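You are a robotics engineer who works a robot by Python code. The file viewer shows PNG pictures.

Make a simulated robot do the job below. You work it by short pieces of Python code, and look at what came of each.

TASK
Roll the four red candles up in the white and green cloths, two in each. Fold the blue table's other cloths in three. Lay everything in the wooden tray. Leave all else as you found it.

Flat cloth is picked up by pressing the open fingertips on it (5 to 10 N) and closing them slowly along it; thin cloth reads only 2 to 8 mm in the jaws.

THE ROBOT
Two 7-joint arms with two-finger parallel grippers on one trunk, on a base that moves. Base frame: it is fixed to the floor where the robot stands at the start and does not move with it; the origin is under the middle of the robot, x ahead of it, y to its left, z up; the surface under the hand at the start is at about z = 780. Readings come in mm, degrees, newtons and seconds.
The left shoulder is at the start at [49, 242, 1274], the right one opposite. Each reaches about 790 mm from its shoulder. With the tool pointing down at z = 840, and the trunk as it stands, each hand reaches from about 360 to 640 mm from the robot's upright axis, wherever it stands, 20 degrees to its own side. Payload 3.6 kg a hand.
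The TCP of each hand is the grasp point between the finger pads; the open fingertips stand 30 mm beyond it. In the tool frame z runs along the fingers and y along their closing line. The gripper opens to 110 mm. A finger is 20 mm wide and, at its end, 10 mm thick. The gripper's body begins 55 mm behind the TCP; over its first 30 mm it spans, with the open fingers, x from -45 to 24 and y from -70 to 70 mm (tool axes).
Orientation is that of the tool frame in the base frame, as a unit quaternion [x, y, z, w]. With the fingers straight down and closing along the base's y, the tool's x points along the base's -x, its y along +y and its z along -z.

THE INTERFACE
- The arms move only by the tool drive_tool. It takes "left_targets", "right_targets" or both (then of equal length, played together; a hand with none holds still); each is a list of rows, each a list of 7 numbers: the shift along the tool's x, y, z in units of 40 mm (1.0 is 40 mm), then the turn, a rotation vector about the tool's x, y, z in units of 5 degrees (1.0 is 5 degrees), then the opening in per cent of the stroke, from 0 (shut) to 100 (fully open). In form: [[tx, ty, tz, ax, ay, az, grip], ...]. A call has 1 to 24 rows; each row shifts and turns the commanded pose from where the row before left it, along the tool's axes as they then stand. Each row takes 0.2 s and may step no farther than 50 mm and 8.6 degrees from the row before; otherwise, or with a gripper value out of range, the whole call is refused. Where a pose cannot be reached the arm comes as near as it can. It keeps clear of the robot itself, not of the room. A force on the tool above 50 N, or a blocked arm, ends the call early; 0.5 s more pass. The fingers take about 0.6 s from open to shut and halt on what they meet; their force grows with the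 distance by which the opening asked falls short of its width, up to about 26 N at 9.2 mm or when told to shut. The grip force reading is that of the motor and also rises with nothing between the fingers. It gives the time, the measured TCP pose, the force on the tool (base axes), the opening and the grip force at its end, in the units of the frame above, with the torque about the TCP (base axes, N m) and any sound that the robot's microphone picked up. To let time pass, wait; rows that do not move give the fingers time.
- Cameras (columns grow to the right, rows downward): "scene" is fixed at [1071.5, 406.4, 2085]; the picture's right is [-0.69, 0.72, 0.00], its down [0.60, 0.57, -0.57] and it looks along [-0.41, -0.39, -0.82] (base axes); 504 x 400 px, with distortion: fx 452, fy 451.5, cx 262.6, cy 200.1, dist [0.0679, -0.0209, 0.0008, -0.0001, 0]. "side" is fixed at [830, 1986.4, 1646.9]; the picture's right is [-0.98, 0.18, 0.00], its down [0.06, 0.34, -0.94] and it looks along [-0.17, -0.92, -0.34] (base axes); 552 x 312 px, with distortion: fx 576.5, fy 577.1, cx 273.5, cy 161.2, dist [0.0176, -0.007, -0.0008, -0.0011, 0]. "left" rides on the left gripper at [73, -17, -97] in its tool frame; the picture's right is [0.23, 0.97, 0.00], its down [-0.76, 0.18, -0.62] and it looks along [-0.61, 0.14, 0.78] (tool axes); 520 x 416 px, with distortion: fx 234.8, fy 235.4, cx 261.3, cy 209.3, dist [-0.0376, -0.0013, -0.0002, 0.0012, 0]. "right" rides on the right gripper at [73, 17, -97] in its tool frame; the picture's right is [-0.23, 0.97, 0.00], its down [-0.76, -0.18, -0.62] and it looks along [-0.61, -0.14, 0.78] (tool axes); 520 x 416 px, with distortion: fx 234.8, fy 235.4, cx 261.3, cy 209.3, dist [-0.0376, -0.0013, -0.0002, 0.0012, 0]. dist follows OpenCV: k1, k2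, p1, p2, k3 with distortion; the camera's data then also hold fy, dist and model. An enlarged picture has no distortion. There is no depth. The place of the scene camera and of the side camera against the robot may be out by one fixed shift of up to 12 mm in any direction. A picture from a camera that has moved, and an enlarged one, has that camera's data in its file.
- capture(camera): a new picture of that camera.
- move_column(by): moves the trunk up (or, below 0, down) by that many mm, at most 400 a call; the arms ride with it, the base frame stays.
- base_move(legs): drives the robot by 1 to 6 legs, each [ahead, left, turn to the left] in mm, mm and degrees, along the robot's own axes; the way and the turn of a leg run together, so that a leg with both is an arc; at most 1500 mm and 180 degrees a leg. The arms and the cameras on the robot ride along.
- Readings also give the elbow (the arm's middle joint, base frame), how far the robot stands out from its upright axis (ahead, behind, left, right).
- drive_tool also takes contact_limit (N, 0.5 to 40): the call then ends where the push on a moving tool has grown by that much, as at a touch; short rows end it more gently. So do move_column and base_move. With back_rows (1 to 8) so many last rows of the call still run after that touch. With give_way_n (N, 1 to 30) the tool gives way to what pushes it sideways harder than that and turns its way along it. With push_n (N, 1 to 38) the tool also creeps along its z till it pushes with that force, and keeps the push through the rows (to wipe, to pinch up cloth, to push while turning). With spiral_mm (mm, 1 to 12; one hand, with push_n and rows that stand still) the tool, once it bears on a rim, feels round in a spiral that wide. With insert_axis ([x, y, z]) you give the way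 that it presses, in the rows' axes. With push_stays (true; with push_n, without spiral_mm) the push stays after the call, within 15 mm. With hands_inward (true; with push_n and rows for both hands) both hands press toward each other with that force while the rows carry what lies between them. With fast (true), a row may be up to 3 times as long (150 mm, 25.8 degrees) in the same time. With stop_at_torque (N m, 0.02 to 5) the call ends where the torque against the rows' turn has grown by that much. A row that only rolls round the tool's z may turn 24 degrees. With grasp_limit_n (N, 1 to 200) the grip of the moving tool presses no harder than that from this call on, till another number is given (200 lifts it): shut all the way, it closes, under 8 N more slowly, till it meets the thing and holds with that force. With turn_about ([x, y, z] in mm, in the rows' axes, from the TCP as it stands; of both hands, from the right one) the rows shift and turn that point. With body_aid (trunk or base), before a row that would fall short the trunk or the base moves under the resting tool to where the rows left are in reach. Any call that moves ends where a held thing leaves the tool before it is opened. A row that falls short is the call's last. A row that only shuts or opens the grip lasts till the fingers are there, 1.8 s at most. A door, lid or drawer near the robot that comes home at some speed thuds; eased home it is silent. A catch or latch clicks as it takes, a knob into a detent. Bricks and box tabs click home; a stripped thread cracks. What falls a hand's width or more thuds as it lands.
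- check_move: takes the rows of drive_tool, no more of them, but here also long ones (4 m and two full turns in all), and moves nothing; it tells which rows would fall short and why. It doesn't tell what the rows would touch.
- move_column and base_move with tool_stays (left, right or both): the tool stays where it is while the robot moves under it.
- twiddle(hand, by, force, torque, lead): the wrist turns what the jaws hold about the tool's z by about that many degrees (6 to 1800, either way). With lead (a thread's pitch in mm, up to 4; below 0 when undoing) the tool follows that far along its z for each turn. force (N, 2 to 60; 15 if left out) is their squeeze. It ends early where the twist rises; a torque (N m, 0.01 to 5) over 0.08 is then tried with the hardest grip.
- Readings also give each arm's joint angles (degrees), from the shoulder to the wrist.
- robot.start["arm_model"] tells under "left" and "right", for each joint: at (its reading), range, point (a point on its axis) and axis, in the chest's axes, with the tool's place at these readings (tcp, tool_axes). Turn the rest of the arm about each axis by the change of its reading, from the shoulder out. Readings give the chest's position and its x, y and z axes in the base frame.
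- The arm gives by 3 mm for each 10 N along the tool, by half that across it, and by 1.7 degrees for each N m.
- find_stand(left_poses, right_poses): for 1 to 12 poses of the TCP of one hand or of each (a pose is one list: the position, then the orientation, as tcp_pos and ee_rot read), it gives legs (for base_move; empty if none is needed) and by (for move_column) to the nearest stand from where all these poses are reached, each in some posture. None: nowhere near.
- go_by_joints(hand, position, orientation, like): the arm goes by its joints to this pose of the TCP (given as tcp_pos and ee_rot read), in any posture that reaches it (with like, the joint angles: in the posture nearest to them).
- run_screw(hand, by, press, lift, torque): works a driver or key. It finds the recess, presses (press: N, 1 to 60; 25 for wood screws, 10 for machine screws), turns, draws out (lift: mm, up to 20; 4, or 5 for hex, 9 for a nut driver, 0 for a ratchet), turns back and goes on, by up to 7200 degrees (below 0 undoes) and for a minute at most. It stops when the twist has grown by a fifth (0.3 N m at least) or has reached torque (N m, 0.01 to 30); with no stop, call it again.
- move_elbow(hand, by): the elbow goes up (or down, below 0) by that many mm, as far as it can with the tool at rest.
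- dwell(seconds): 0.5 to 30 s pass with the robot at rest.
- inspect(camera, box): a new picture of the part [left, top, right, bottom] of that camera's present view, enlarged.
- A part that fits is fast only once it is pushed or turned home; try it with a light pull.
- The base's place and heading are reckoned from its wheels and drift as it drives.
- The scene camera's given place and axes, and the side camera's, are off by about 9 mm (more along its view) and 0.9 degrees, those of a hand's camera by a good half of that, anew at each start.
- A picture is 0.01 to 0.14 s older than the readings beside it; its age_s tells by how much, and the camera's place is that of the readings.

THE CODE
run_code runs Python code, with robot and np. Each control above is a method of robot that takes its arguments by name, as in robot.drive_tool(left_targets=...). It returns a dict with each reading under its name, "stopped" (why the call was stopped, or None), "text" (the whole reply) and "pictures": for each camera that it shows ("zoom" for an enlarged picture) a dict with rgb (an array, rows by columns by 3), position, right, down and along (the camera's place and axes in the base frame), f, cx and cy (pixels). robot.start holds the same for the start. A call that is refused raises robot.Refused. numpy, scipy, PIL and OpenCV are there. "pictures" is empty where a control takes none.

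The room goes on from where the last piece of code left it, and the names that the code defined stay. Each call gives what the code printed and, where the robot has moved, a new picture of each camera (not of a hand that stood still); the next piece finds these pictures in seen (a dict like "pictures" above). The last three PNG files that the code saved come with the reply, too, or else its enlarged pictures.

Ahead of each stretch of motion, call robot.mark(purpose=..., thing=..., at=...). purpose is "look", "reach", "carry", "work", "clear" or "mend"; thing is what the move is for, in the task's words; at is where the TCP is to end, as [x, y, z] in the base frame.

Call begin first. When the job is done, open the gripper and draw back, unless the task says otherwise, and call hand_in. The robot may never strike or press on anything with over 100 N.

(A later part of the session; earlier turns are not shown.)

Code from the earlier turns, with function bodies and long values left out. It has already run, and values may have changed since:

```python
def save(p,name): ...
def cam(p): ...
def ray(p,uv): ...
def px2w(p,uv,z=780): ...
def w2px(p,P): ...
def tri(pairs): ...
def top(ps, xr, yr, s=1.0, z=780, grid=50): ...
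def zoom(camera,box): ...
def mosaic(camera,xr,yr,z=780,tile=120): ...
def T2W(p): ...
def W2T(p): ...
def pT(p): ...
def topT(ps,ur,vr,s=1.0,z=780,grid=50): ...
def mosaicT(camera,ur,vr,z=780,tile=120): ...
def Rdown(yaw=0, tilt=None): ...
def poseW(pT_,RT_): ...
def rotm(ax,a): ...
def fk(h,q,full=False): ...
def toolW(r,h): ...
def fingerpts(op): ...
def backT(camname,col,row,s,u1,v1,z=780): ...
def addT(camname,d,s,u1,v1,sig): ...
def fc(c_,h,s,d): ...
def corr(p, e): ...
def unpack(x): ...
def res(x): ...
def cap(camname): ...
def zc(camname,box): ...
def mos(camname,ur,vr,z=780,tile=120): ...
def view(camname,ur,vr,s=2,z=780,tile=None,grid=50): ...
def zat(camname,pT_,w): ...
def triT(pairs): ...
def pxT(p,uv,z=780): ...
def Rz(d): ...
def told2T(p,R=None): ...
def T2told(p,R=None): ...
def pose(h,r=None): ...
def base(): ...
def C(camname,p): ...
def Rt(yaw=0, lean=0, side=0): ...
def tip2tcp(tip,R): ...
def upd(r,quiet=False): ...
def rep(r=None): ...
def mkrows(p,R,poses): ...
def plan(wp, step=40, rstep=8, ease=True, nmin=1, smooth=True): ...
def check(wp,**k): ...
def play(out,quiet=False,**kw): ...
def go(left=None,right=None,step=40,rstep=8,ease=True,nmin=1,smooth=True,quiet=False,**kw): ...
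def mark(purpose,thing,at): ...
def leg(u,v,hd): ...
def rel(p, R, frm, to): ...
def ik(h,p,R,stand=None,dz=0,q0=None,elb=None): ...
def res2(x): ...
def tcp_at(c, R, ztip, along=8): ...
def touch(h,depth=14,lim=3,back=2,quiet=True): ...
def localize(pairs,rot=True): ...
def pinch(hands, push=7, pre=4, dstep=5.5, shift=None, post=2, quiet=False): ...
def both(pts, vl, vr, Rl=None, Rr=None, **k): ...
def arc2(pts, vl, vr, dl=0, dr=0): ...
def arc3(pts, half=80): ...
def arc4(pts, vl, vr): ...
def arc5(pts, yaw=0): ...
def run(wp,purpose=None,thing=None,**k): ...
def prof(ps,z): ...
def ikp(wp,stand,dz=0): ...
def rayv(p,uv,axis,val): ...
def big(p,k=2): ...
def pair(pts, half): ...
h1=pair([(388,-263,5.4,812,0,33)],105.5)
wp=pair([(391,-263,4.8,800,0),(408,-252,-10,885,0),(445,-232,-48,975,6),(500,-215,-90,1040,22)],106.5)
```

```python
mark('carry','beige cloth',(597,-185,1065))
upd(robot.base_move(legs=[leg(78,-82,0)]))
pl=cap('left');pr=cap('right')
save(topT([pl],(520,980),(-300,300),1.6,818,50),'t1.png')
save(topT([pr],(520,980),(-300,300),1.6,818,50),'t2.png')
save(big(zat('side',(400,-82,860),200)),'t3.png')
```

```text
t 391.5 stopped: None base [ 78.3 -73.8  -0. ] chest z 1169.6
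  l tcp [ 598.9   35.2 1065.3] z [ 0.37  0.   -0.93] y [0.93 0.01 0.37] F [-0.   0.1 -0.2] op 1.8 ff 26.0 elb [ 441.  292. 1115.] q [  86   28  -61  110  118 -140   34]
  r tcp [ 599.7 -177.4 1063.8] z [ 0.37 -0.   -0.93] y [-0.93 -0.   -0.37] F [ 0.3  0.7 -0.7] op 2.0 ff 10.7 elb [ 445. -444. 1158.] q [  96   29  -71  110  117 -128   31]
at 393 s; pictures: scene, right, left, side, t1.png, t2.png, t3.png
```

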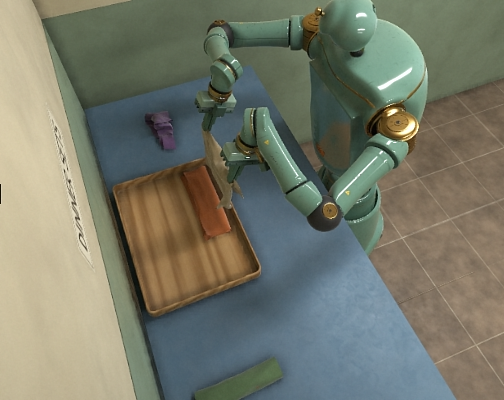

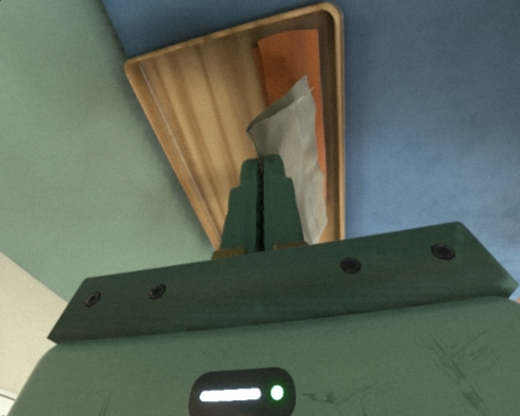

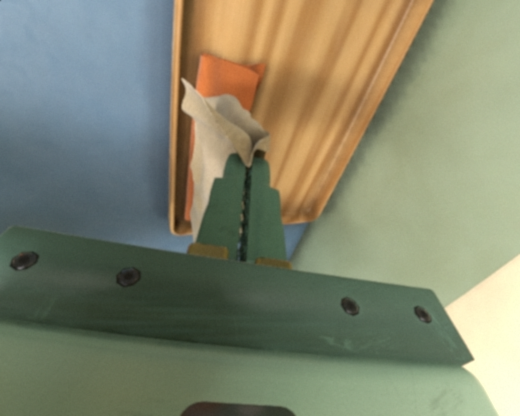

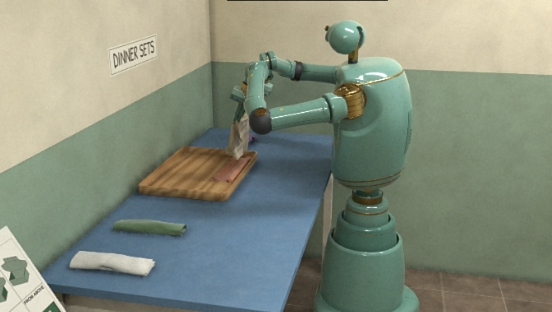

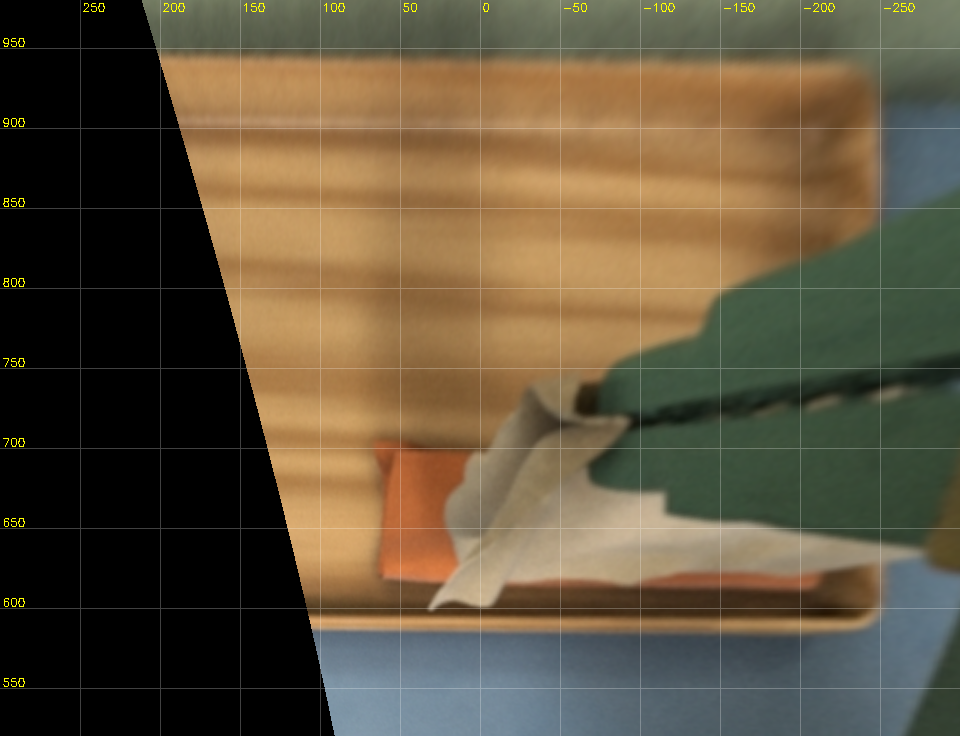

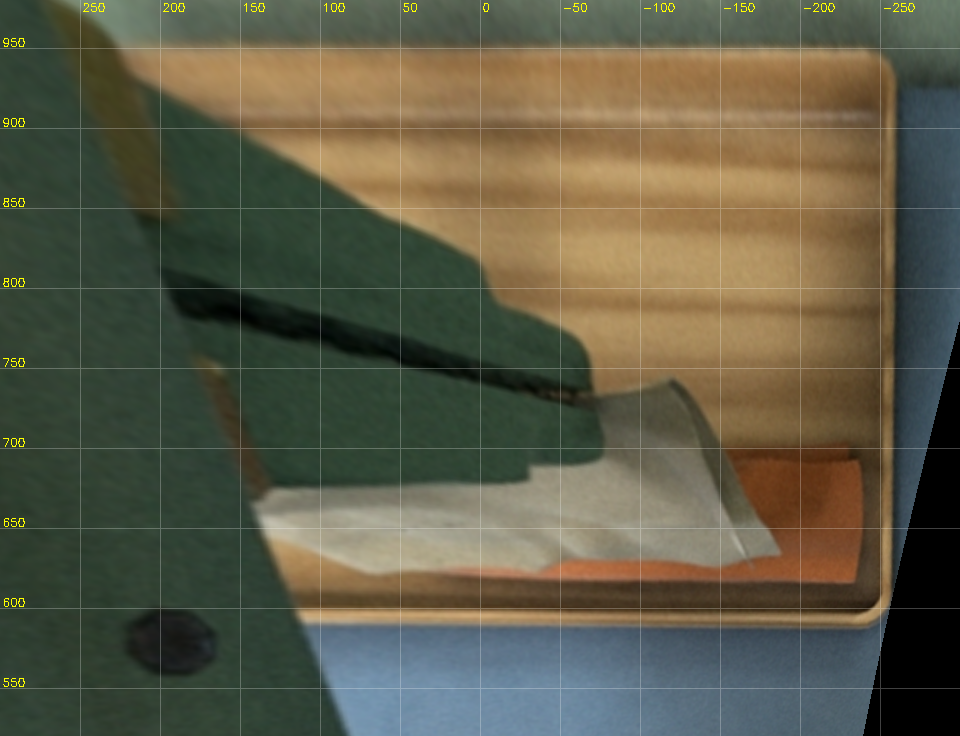

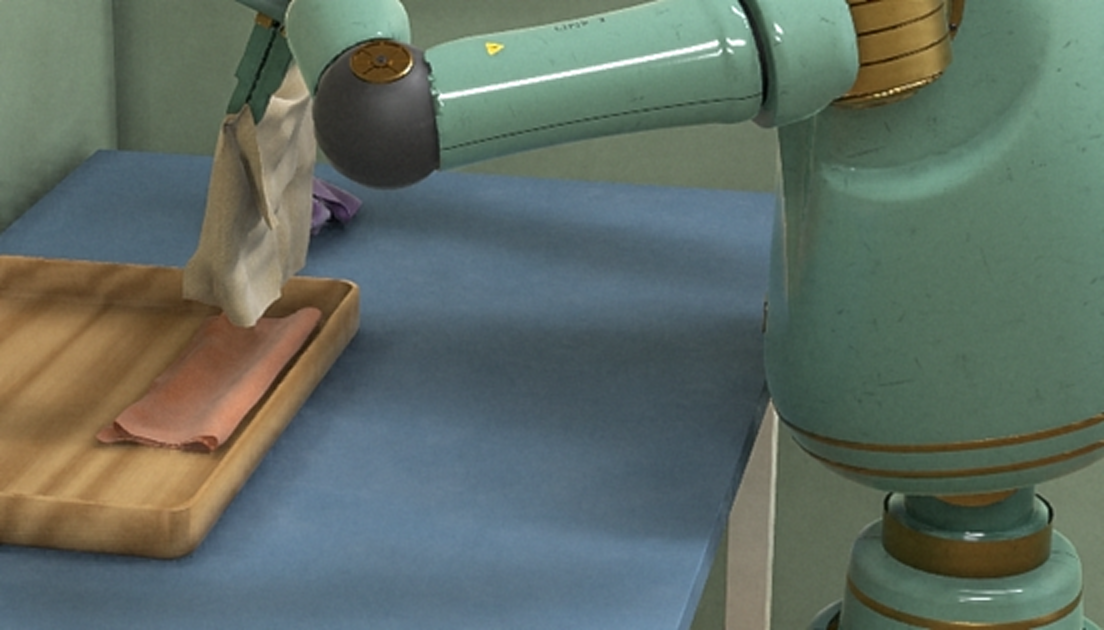

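```python
RL=Rz(32)@Rt(-90,0,-27);RR=Rt(90,0,27)
wp={'left':[(tip2tcp([730,18,1030],Rz(18)@Rt(-90,0,-24)),Rz(18)@Rt(-90,0,-24),None),(tip2tcp([806,14,1000],RL),RL,None)],
    'right':[(tip2tcp([733,-198,1030],Rt(90,0,24)),Rt(90,0,24),None),(tip2tcp([810,-205,1000],RR),RR,None)]}
run(wp,'carry','beige cloth',step=26)
save(big(zat('side',(800,-90,890),100)),'t1.png');save(big(zat('scene',(800,-90,890),130)),'t2.png')
```

```text
t 395.0 stopped: None base [ 78.2 -73.7  -0. ] chest z 1169.8
  l tcp [ 793.8    7.  1026.9] z [ 0.38  0.24 -0.89] y [0.76 0.47 0.45] F [-0.1 -0.2  0. ] op 1.8 ff 26.5 elb [ 466.  110. 1150.] q [  94   -6  -60   33   72 -109    9]
  r tcp [ 796.1 -205.5 1027. ] z [ 0.46 -0.   -0.89] y [-0.89 -0.   -0.46] F [-0.1  0.9 -0.2] op 2.0 ff 10.4 elb [ 466. -359. 1124.] q [  89   12  -59   58   81 -104  -20]
   left joints allow a turn about the tool's z of : [180.0, -170.0]
   right joints allow a turn about the tool's z of : [220.0, -150.0]
at 396 s; pictures: scene, right, left, side, t1.png, t2.png
```

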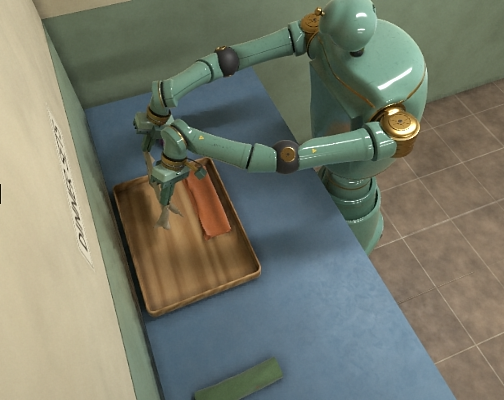

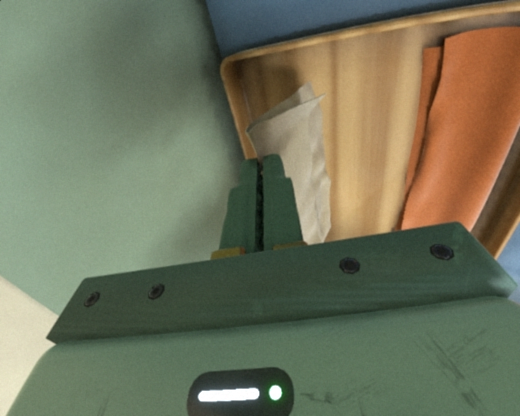

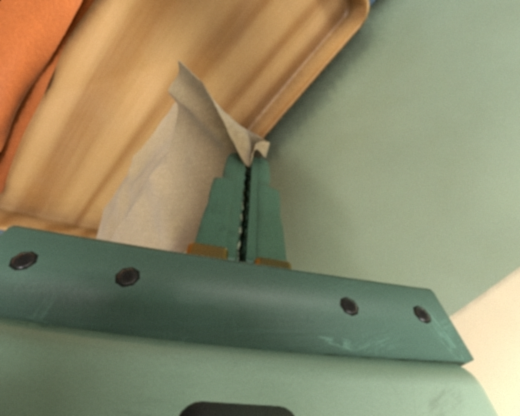

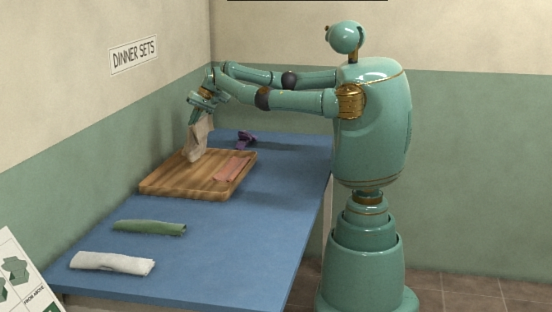

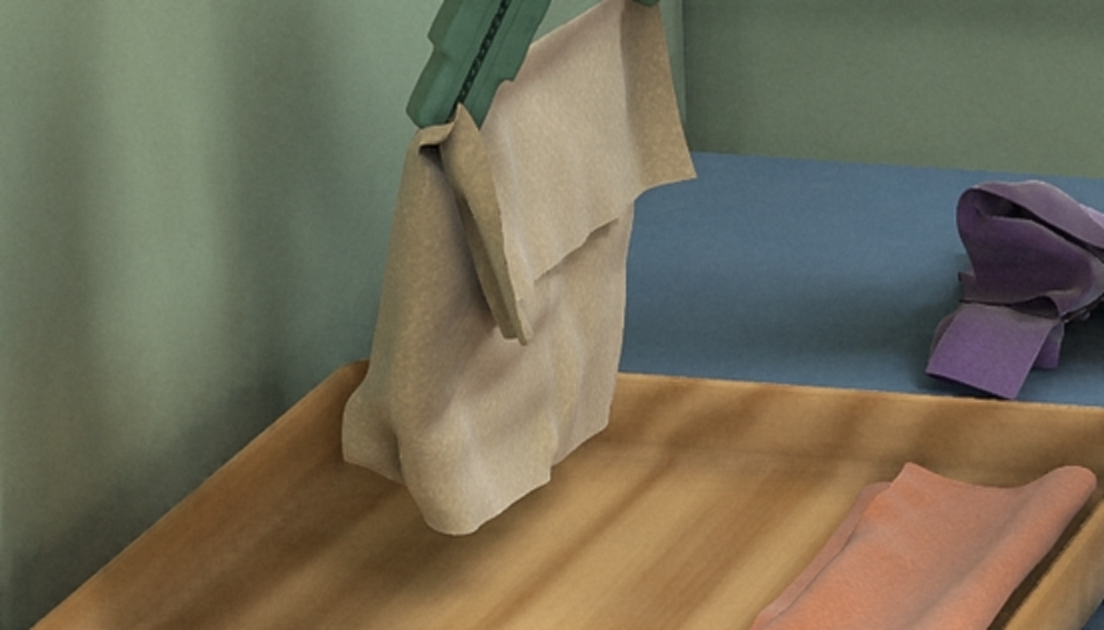

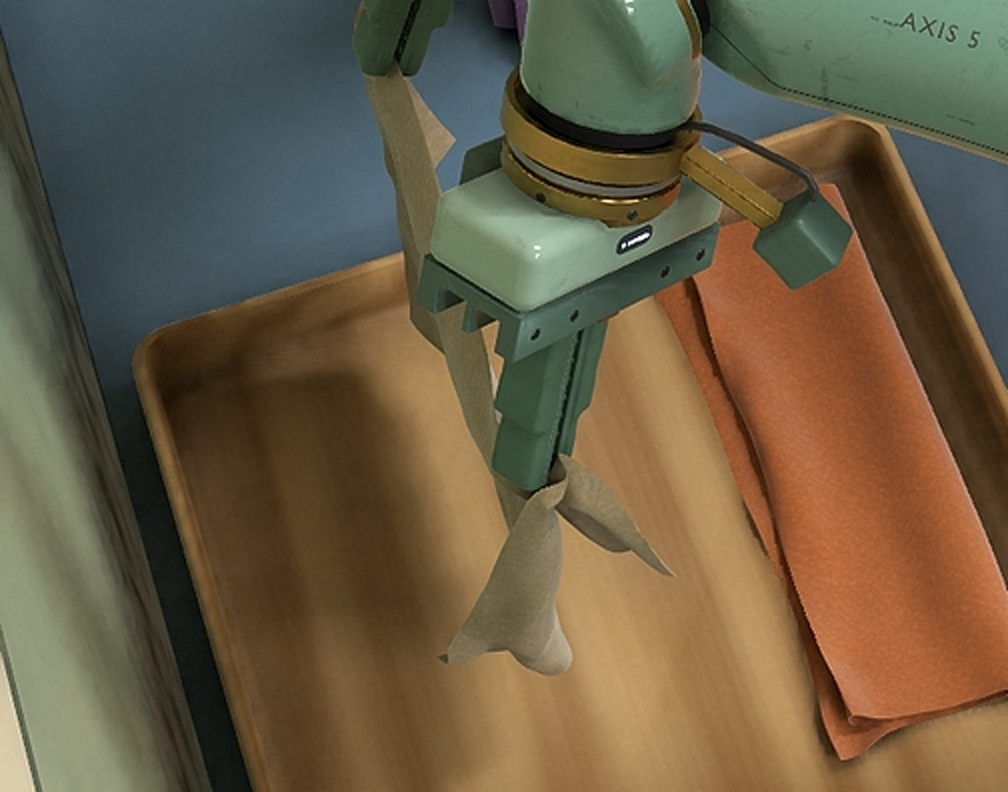

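```python
RL=Rz(15)@rotm([1,0,0],np.radians(20))@Rt(-90,0,-20);RR=Rt(90,0,20);print(RL.round(2))
wp={'left':[(tip2tcp([762,54,985],RL),RL,None)],'right':[(tip2tcp([766,-163,985],RR),RR,None)]}
run(wp,'work','beige cloth',step=20,rstep=6)
save(big(zat('side',(780,-50,890),100)),'t1.png');save(big(zat('scene',(780,-50,890),130)),'t2.png')
```

```text
[[-0.24  0.94  0.25]
 [ 0.91  0.13  0.4 ]
 [ 0.34  0.32 -0.88]]
t 398.6 stopped: None base [ 78.3 -73.8  -0. ] chest z 1169.8
  l tcp [ 754.9   42.5 1011.8] z [ 0.25  0.4  -0.88] y [0.94 0.13 0.32] F [-0.   0.1  0. ] op 1.8 ff 26.3 elb [ 468.  136. 1125.] q [  89   -1  -60   44   81 -132    3]
  r tcp [ 755.8 -162.1 1013.8] z [ 0.34  0.   -0.94] y [-0.94  0.   -0.34] F [ 0.2  0.3 -0.9] op 2.0 ff 10.7 elb [ 468. -342. 1118.] q [  88    9  -60   62   89 -115   -9]
   left joints allow a turn about the tool's z of : [170.0, -170.0]
   right joints allow a turn about the tool's z of : [180.0, -160.0]
at 399 s; pictures: scene, right, left, side, t1.png, t2.png
```

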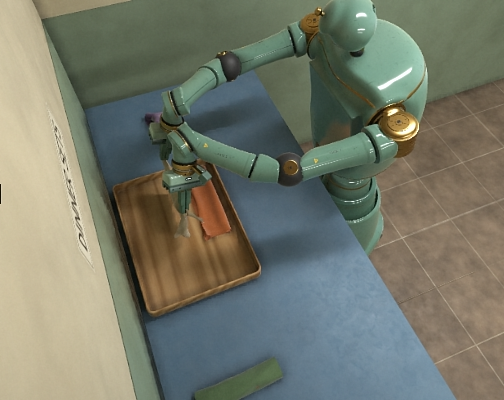

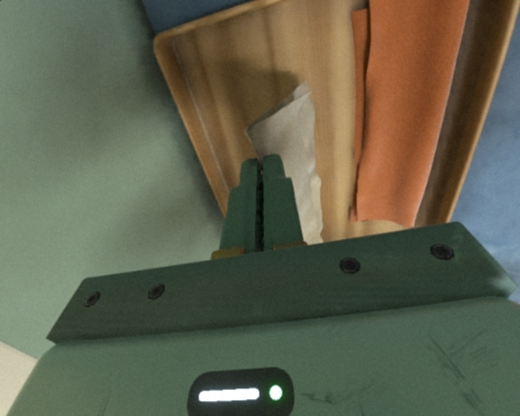

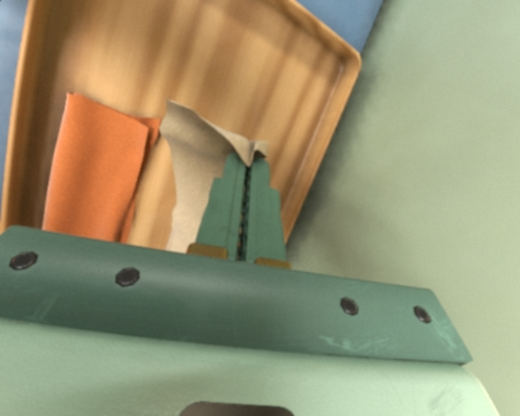

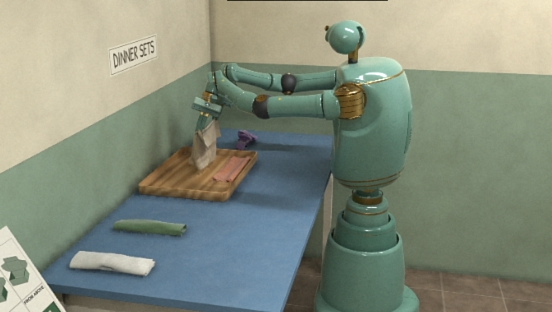

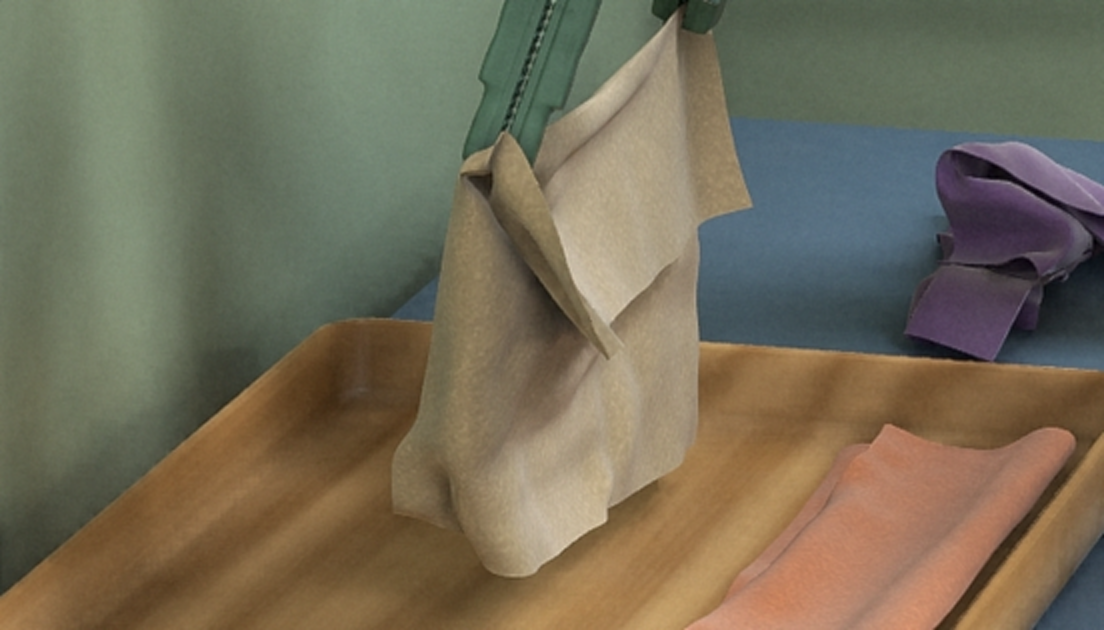

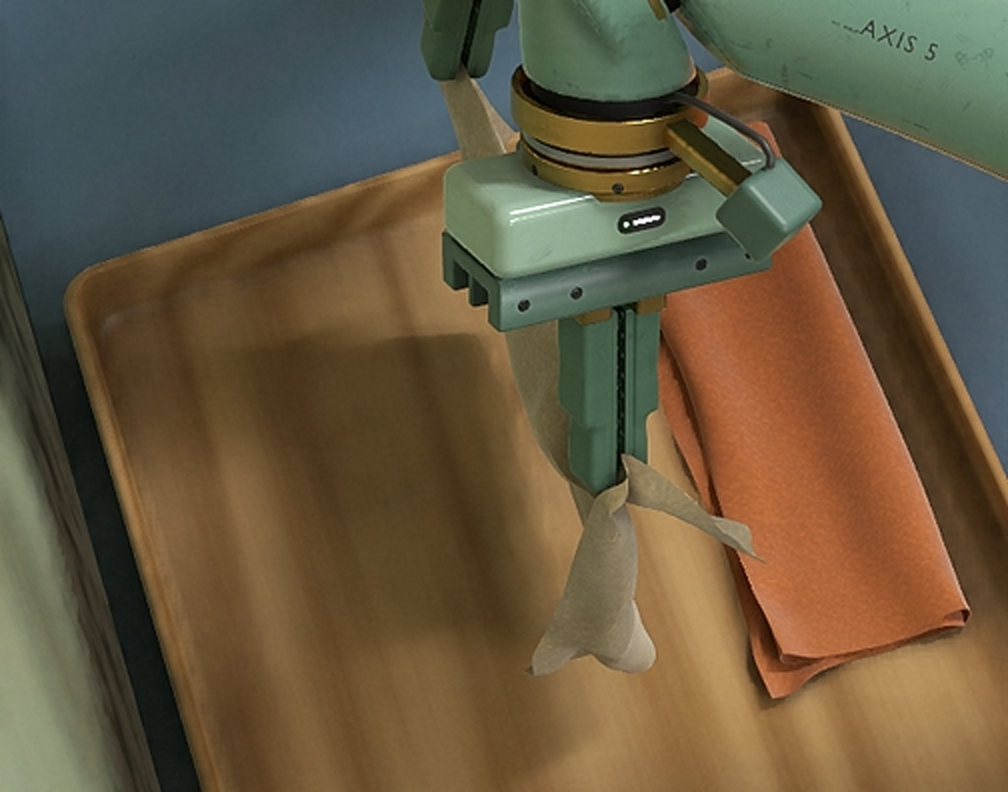

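```python
R1=Rz(8)@rotm([1,0,0],np.radians(8))@Rt(-90,0,-22)
wp={'left':[(tip2tcp([768,54,958],R1),R1,None)],'right':[(tip2tcp([772,-165,958],Rt(90,0,22)),Rt(90,0,22),None)]}
b=arc5([(782,34,786,-185,940,24),(806,14,810,-205,918,28)])
wp={h:wp[h]+b[h] for h in wp}
run(wp,'work','beige cloth',step=14,rstep=6)
save(big(zat('side',(790,-70,860),100)),'t1.png');save(big(zat('scene',(790,-70,830),130)),'t2.png')
```

```text
t 402.4 stopped: None base [ 78.2 -73.7  -0. ] chest z 1169.8
  l tcp [791.9  13.7 944.7] z [ 0.47  0.   -0.88] y [ 0.88 -0.    0.47] F [-0.4  0.5  0.2] op 1.8 ff 26.6 elb [ 457.  178. 1071.] q [ 79   6 -57  54  66 -93 -24]
  r tcp [ 796.6 -205.8  944.6] z [ 0.47  0.   -0.88] y [-0.88  0.   -0.47] F [ 0.1  0.2 -0.5] op 2.0 ff 10.7 elb [ 456. -364. 1080.] q [ 81  14 -61  59  72 -93 -24]
   left joints allow a turn about the tool's z of : [150.0, -230.0]
   right joints allow a turn about the tool's z of : [230.0, -150.0]
at 402 s; pictures: scene, right, left, side, t1.png, t2.png
```

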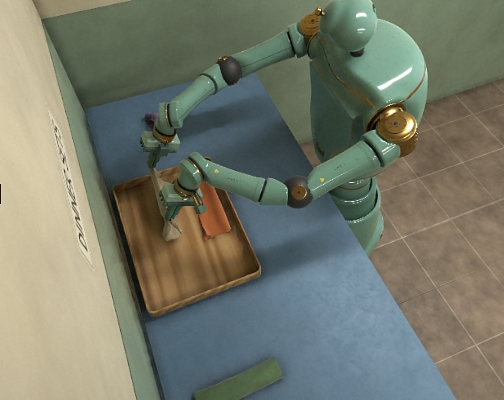

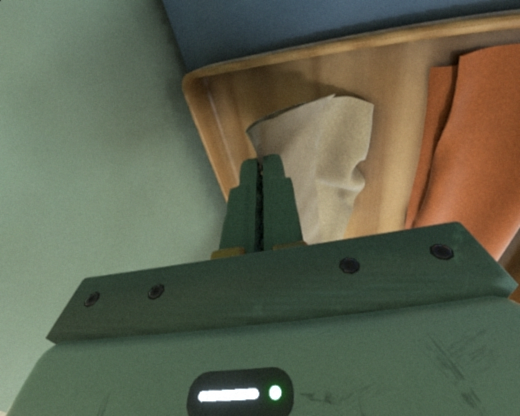

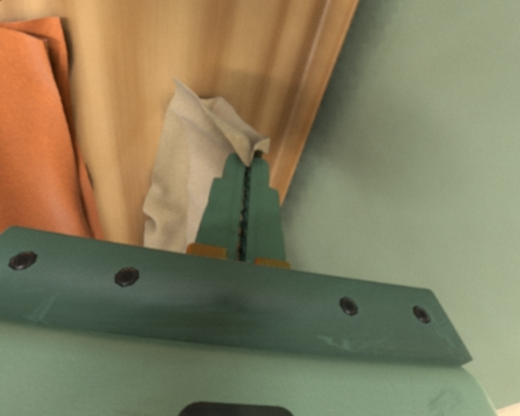

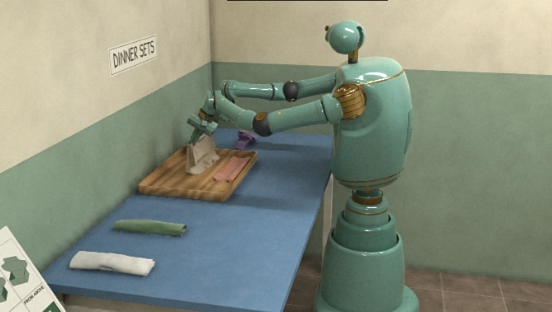

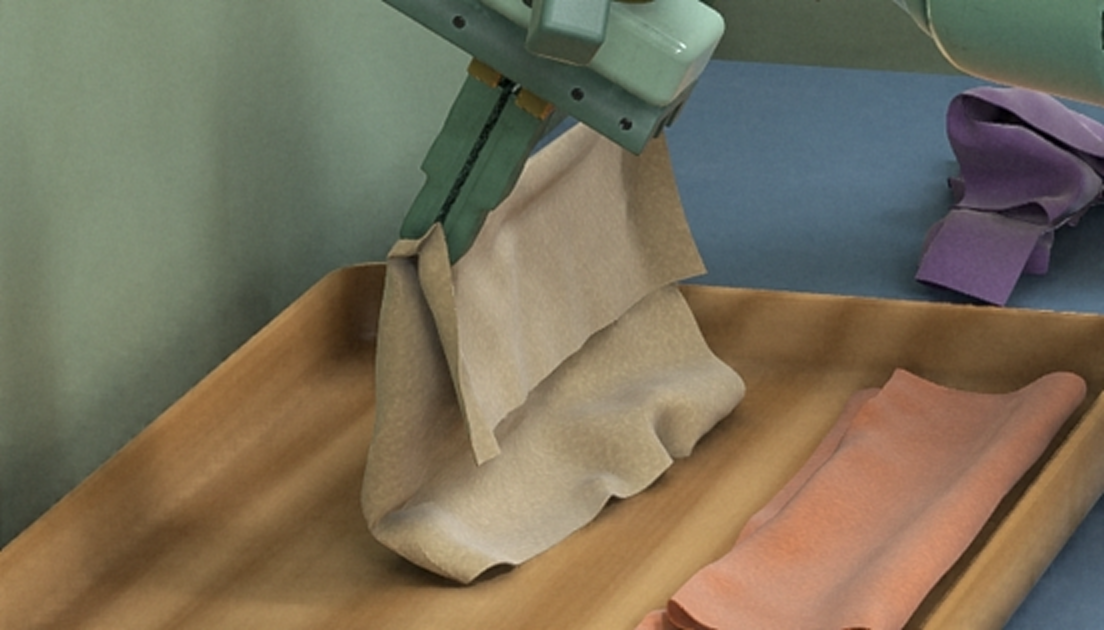

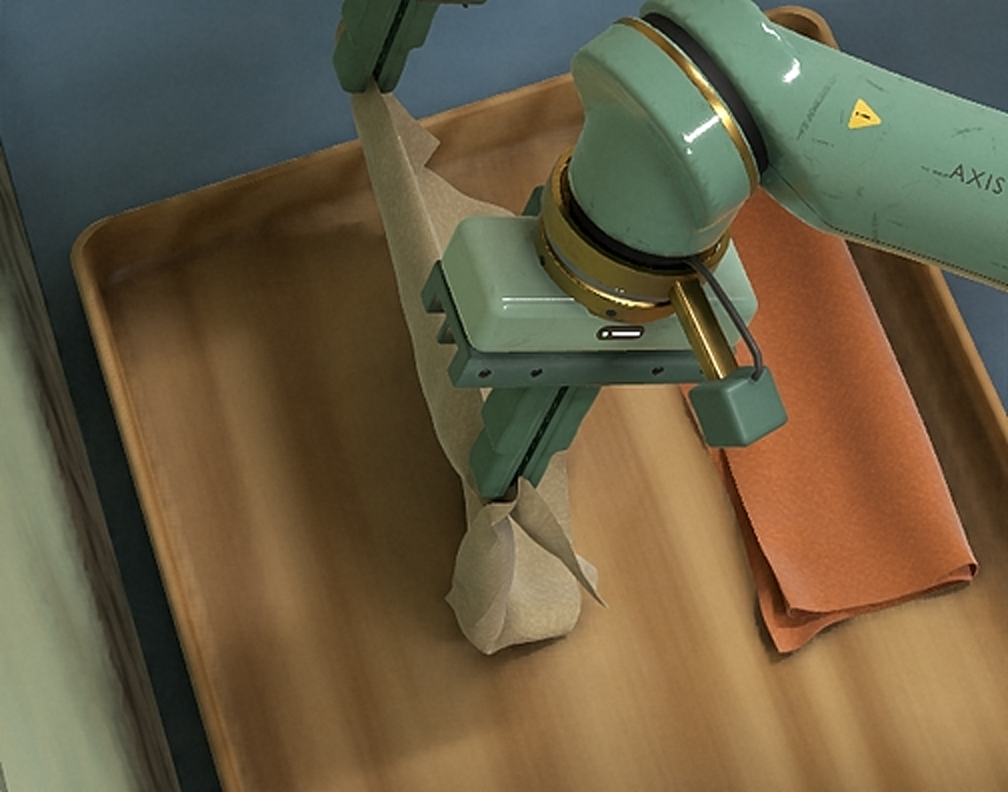

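```python
wp=arc5([(792,22,795,-196,965,26),(760,30,763,-188,1015,22),(600,40,602,-178,1025,18)])
run(wp,'mend','beige cloth',step=30,quiet=True)
upd(robot.base_move(legs=[leg(15,-74,0)]))
save(big(zat('side',(540,-70,900),100)),'t1.png');save(big(zat('scene',(540,-70,900),130)),'t2.png')
```

```text
t 406.3 stopped: None base [ 14.6 -71.3   0.4] chest z 1169.5
  l tcp [ 524.9   40.7 1055. ] z [ 0.31  0.   -0.95] y [0.95 0.   0.31] F [-0.6  0.5  0.5] op 1.8 ff 26.1 elb [ 375.  302. 1122.] q [  88   30  -64  110  120 -136   32]
  r tcp [ 527.1 -177.7 1053.4] z [ 0.31  0.   -0.95] y [-0.95 -0.01 -0.31] F [-0.4  0.2 -0.6] op 2.0 ff 10.2 elb [ 382. -443. 1151.] q [  94   29  -71  109  120 -129   31]
at 407 s; pictures: scene, right, left, side, t1.png, t2.png
```

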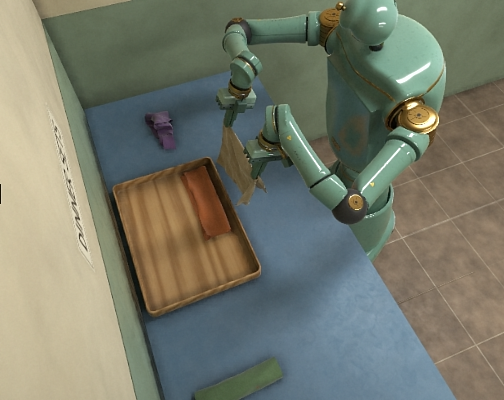

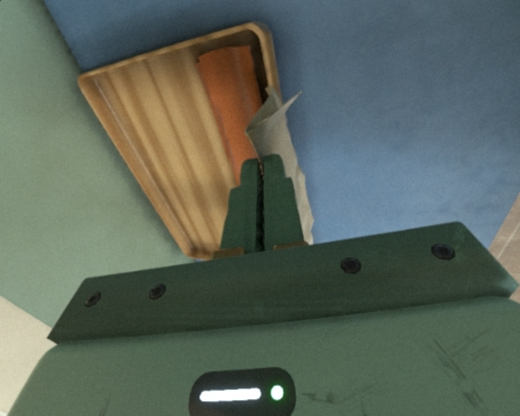

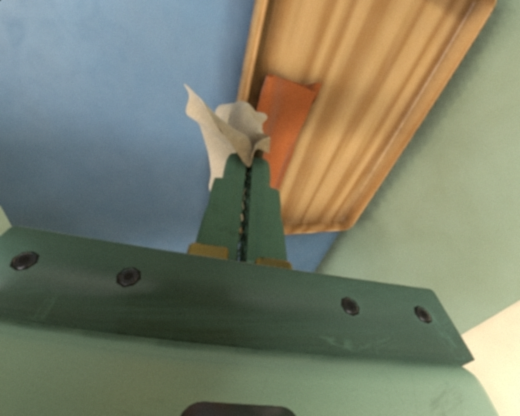

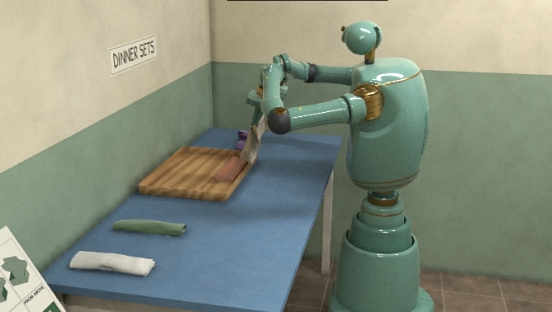

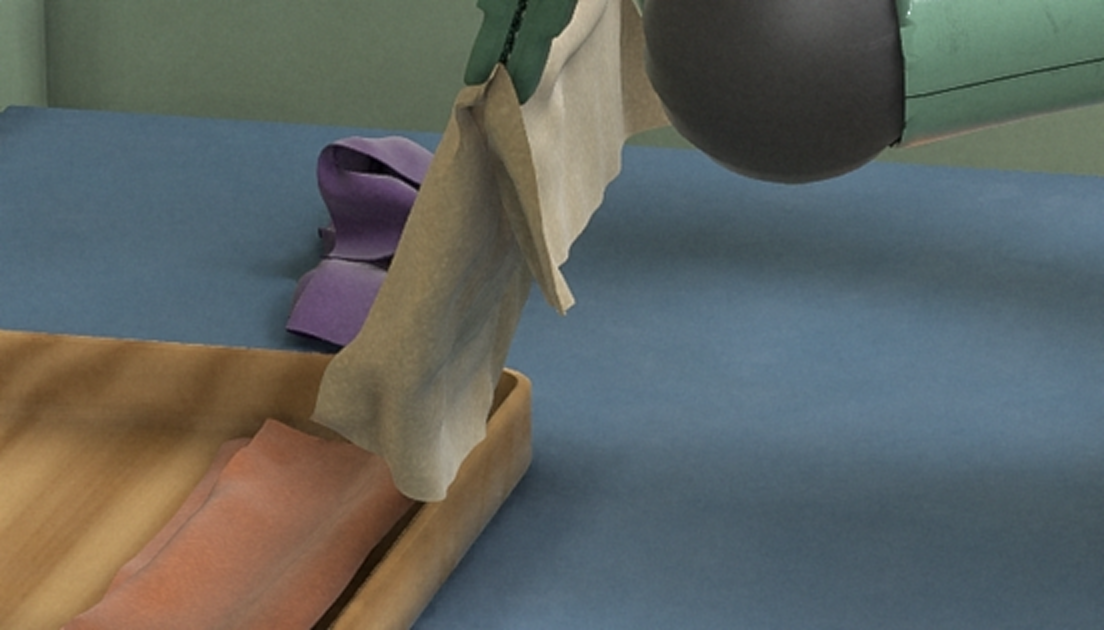

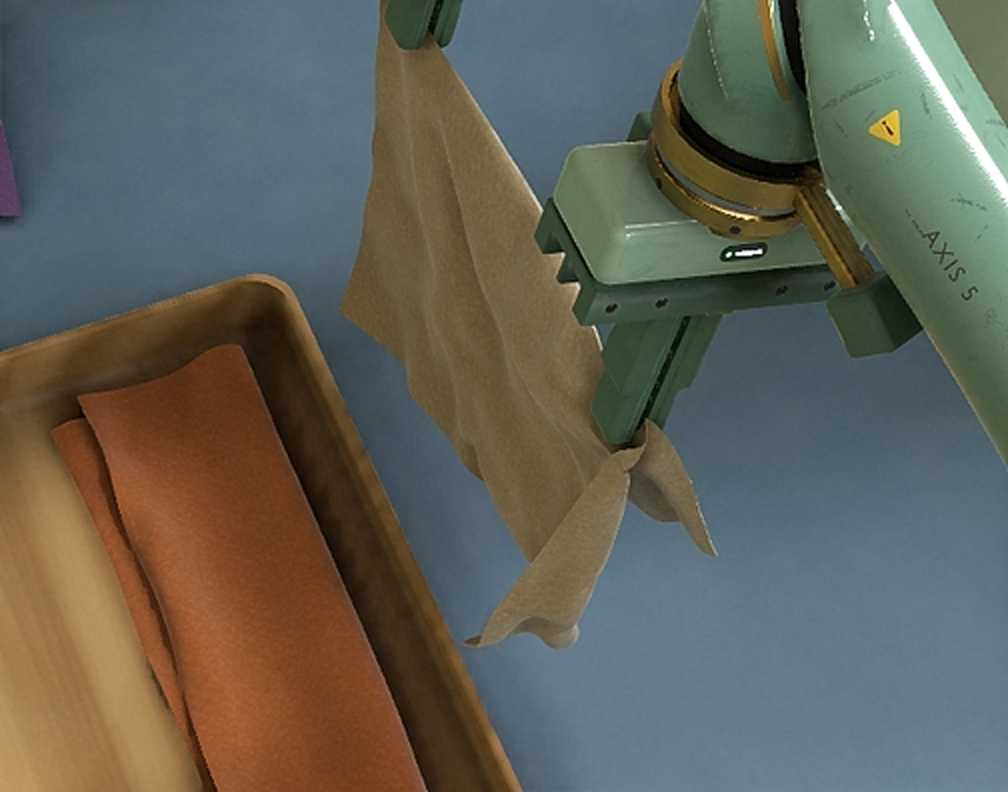

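```python
wp=arc5([(528,42,530,-176,990,12),(515,40,517,-178,960,8),(430,14,432,-204,875,0),(342,6,345,-212,791,0)])
run(wp,'mend','beige cloth',step=18)
save(big(zat('side',(440,-90,800),100)),'t1.png');save(view('scene',(290,600),(-290,110),2.6,783,grid=20),'t2.png')
save(big(zc('left',(200,20,480,244))),'t3.png')
```

```text
t 413.8 stopped: None base [ 14.7 -71.3   0.3] chest z 1169.6
  l tcp [342.7   5.  822. ] z [ 0.  0. -1.] y [1. 0. 0.] F [0.6 0.4 4.3] op 1.8 ff 25.6 elb [302. 297. 970.] q [  55   30  -78  125   95 -126   42]
  r tcp [ 346.1 -212.4  820.1] z [-0. -0. -1.] y [-1. -0.  0.] F [ 0.2  0.3 -0.2] op 2.0 ff 10.8 elb [ 293. -498. 1005.] q [  59   41  -81  131   94 -117   35]
   left joints allow a turn about the tool's z of : [220.0, -130.0]
   right joints allow a turn about the tool's z of : [130.0, -210.0]
at 415 s; pictures: scene, right, left, side, t1.png, t2.png, t3.png
```

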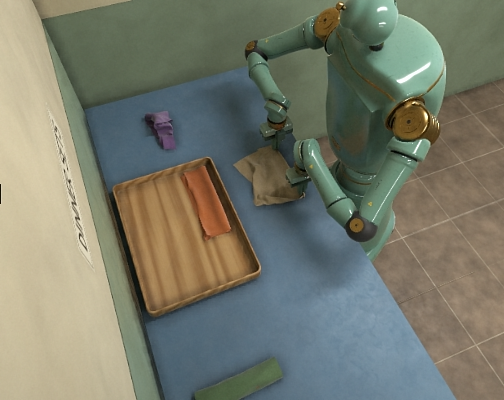

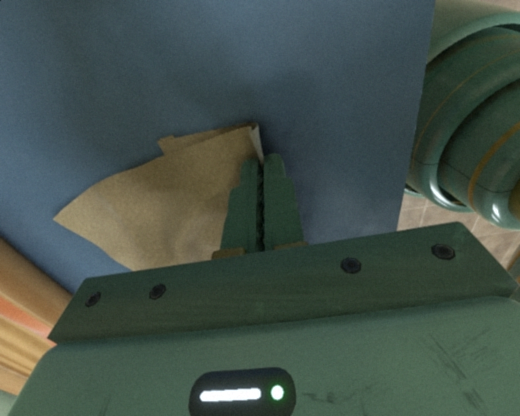

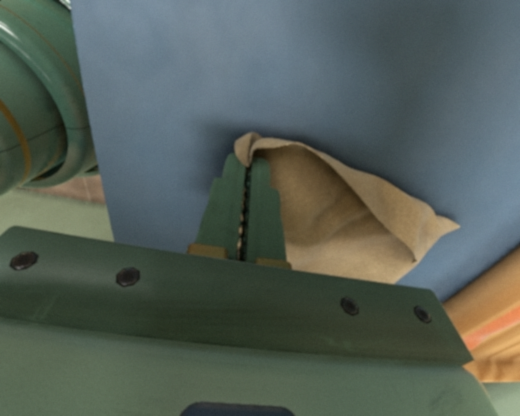

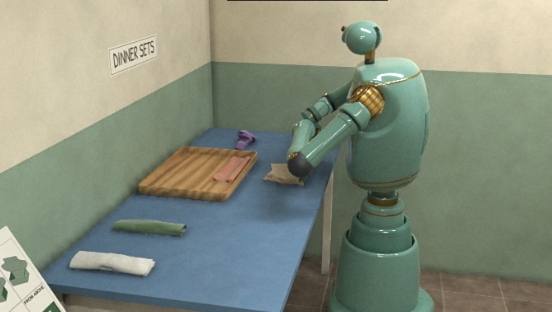

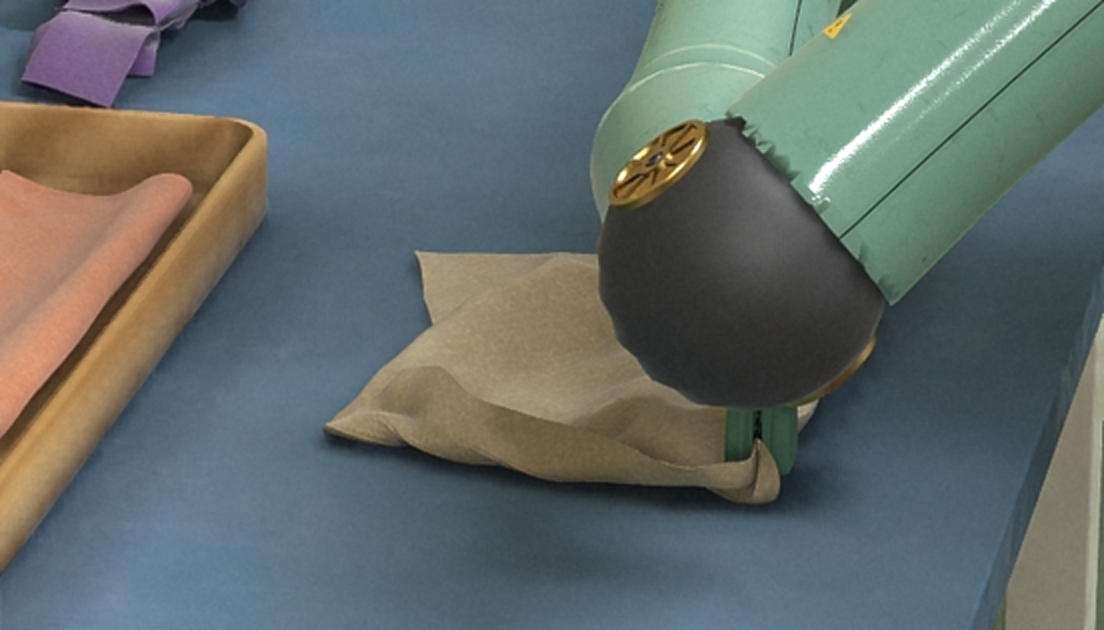

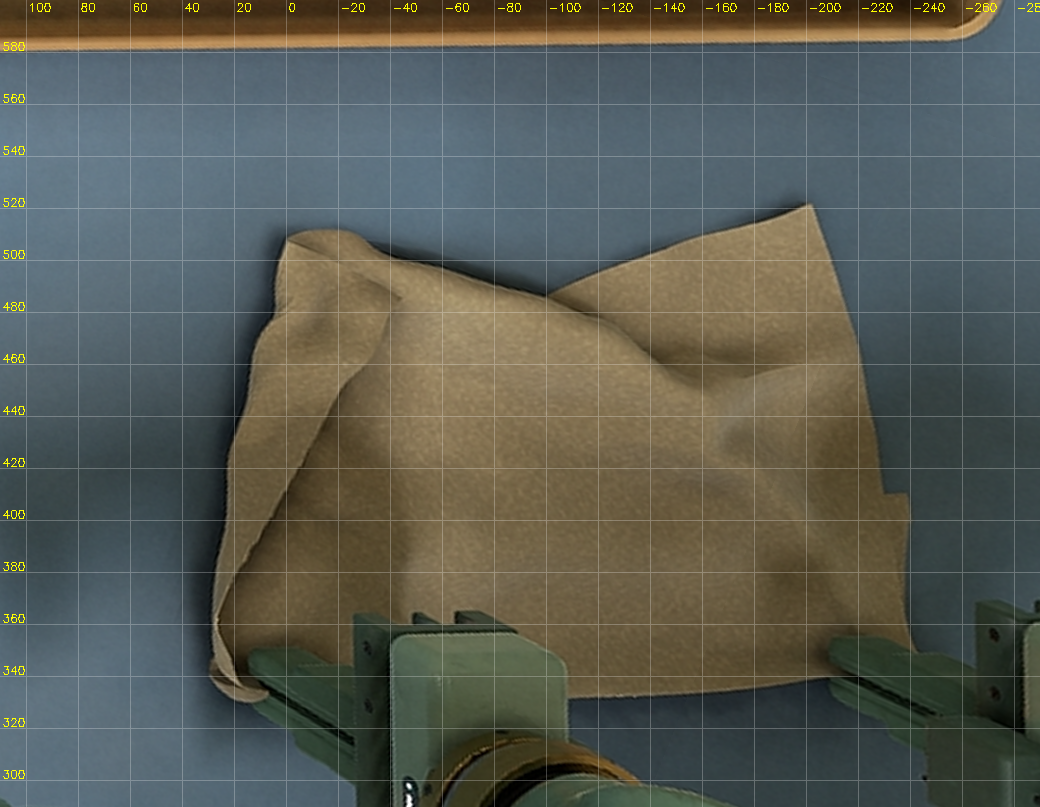

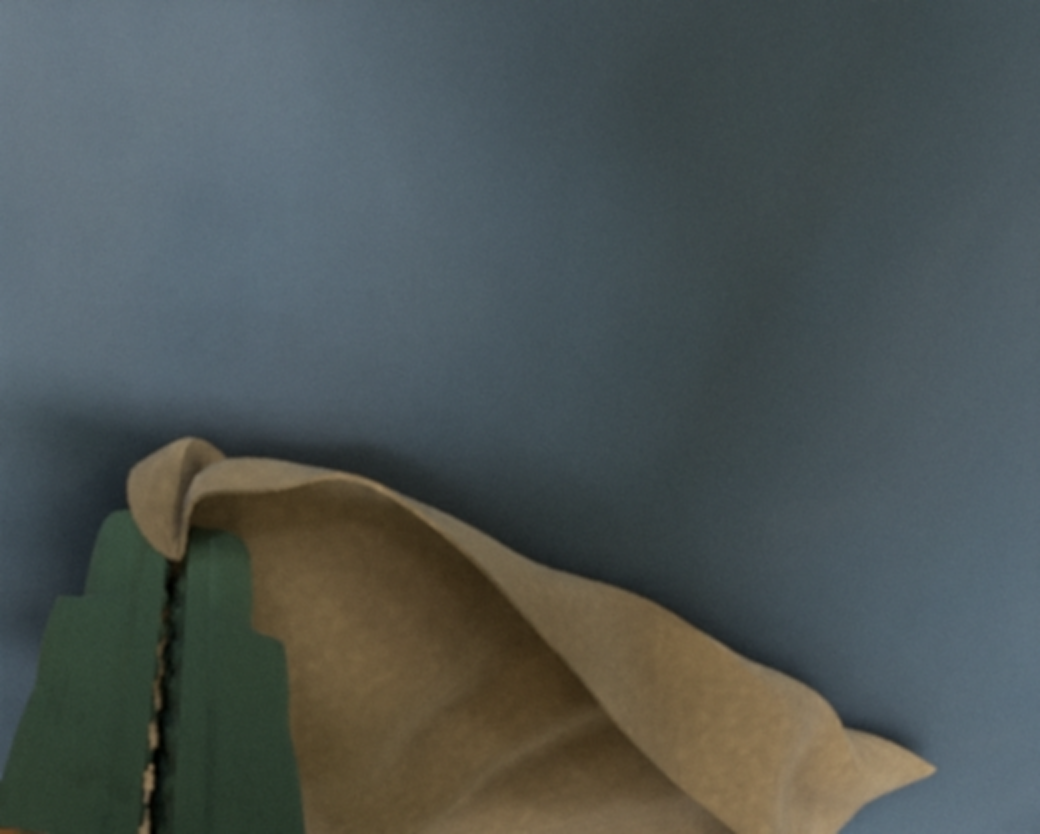

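```python
R=Rt(-90)
mark('mend','beige cloth',(437,72,820))
go(left=[(np.array([342.7,5,824.]),R,18)],nmin=3,ease=False,quiet=True)
run({'left':[(np.array([344,3,852.]),R,24),(np.array([415,-55,850.]),R,56),(np.array([435,-62,820.]),R,60)]},step=24,quiet=True)
run({'left':[(np.array([435,-30,818.]),R,60),(np.array([436,30,817.]),R,60),(np.array([437,72,817.]),R,60),(np.array([425,74,855.]),R,45)]},step=16)
save(big(zat('side',(440,-60,800),100)),'t1.png');save(view('scene',(290,600),(-290,110),2.6,783,grid=20),'t2.png')
save(view('left',(290,560),(-140,110),3.2,783,grid=20,tile=160),'t3.png')
```

```text
t 421.5 stopped: None base [ 14.7 -71.3   0.4] chest z 1169.4
  l tcp [425.2  74.2 853.9] z [-0.   -0.01 -1.  ] y [ 1. -0. -0.] F [-0.3  0.3  0. ] op 44.7 ff 0.1 elb [ 298.  342. 1004.] q [  58   39  -67  118  103 -124   23]
  r tcp [ 346.5 -212.3  820.3] z [-0. -0. -1.] y [-1. -0.  0.] F [ 0.3  0.3 -0.3] op 2.0 ff 10.8 elb [ 293. -498. 1005.] q [  59   41  -81  131   94 -117   35]
   left joints allow a turn about the tool's z of : [210.0, -150.0]
at 422 s; pictures: scene, left, side, t1.png, t2.png, t3.png
```

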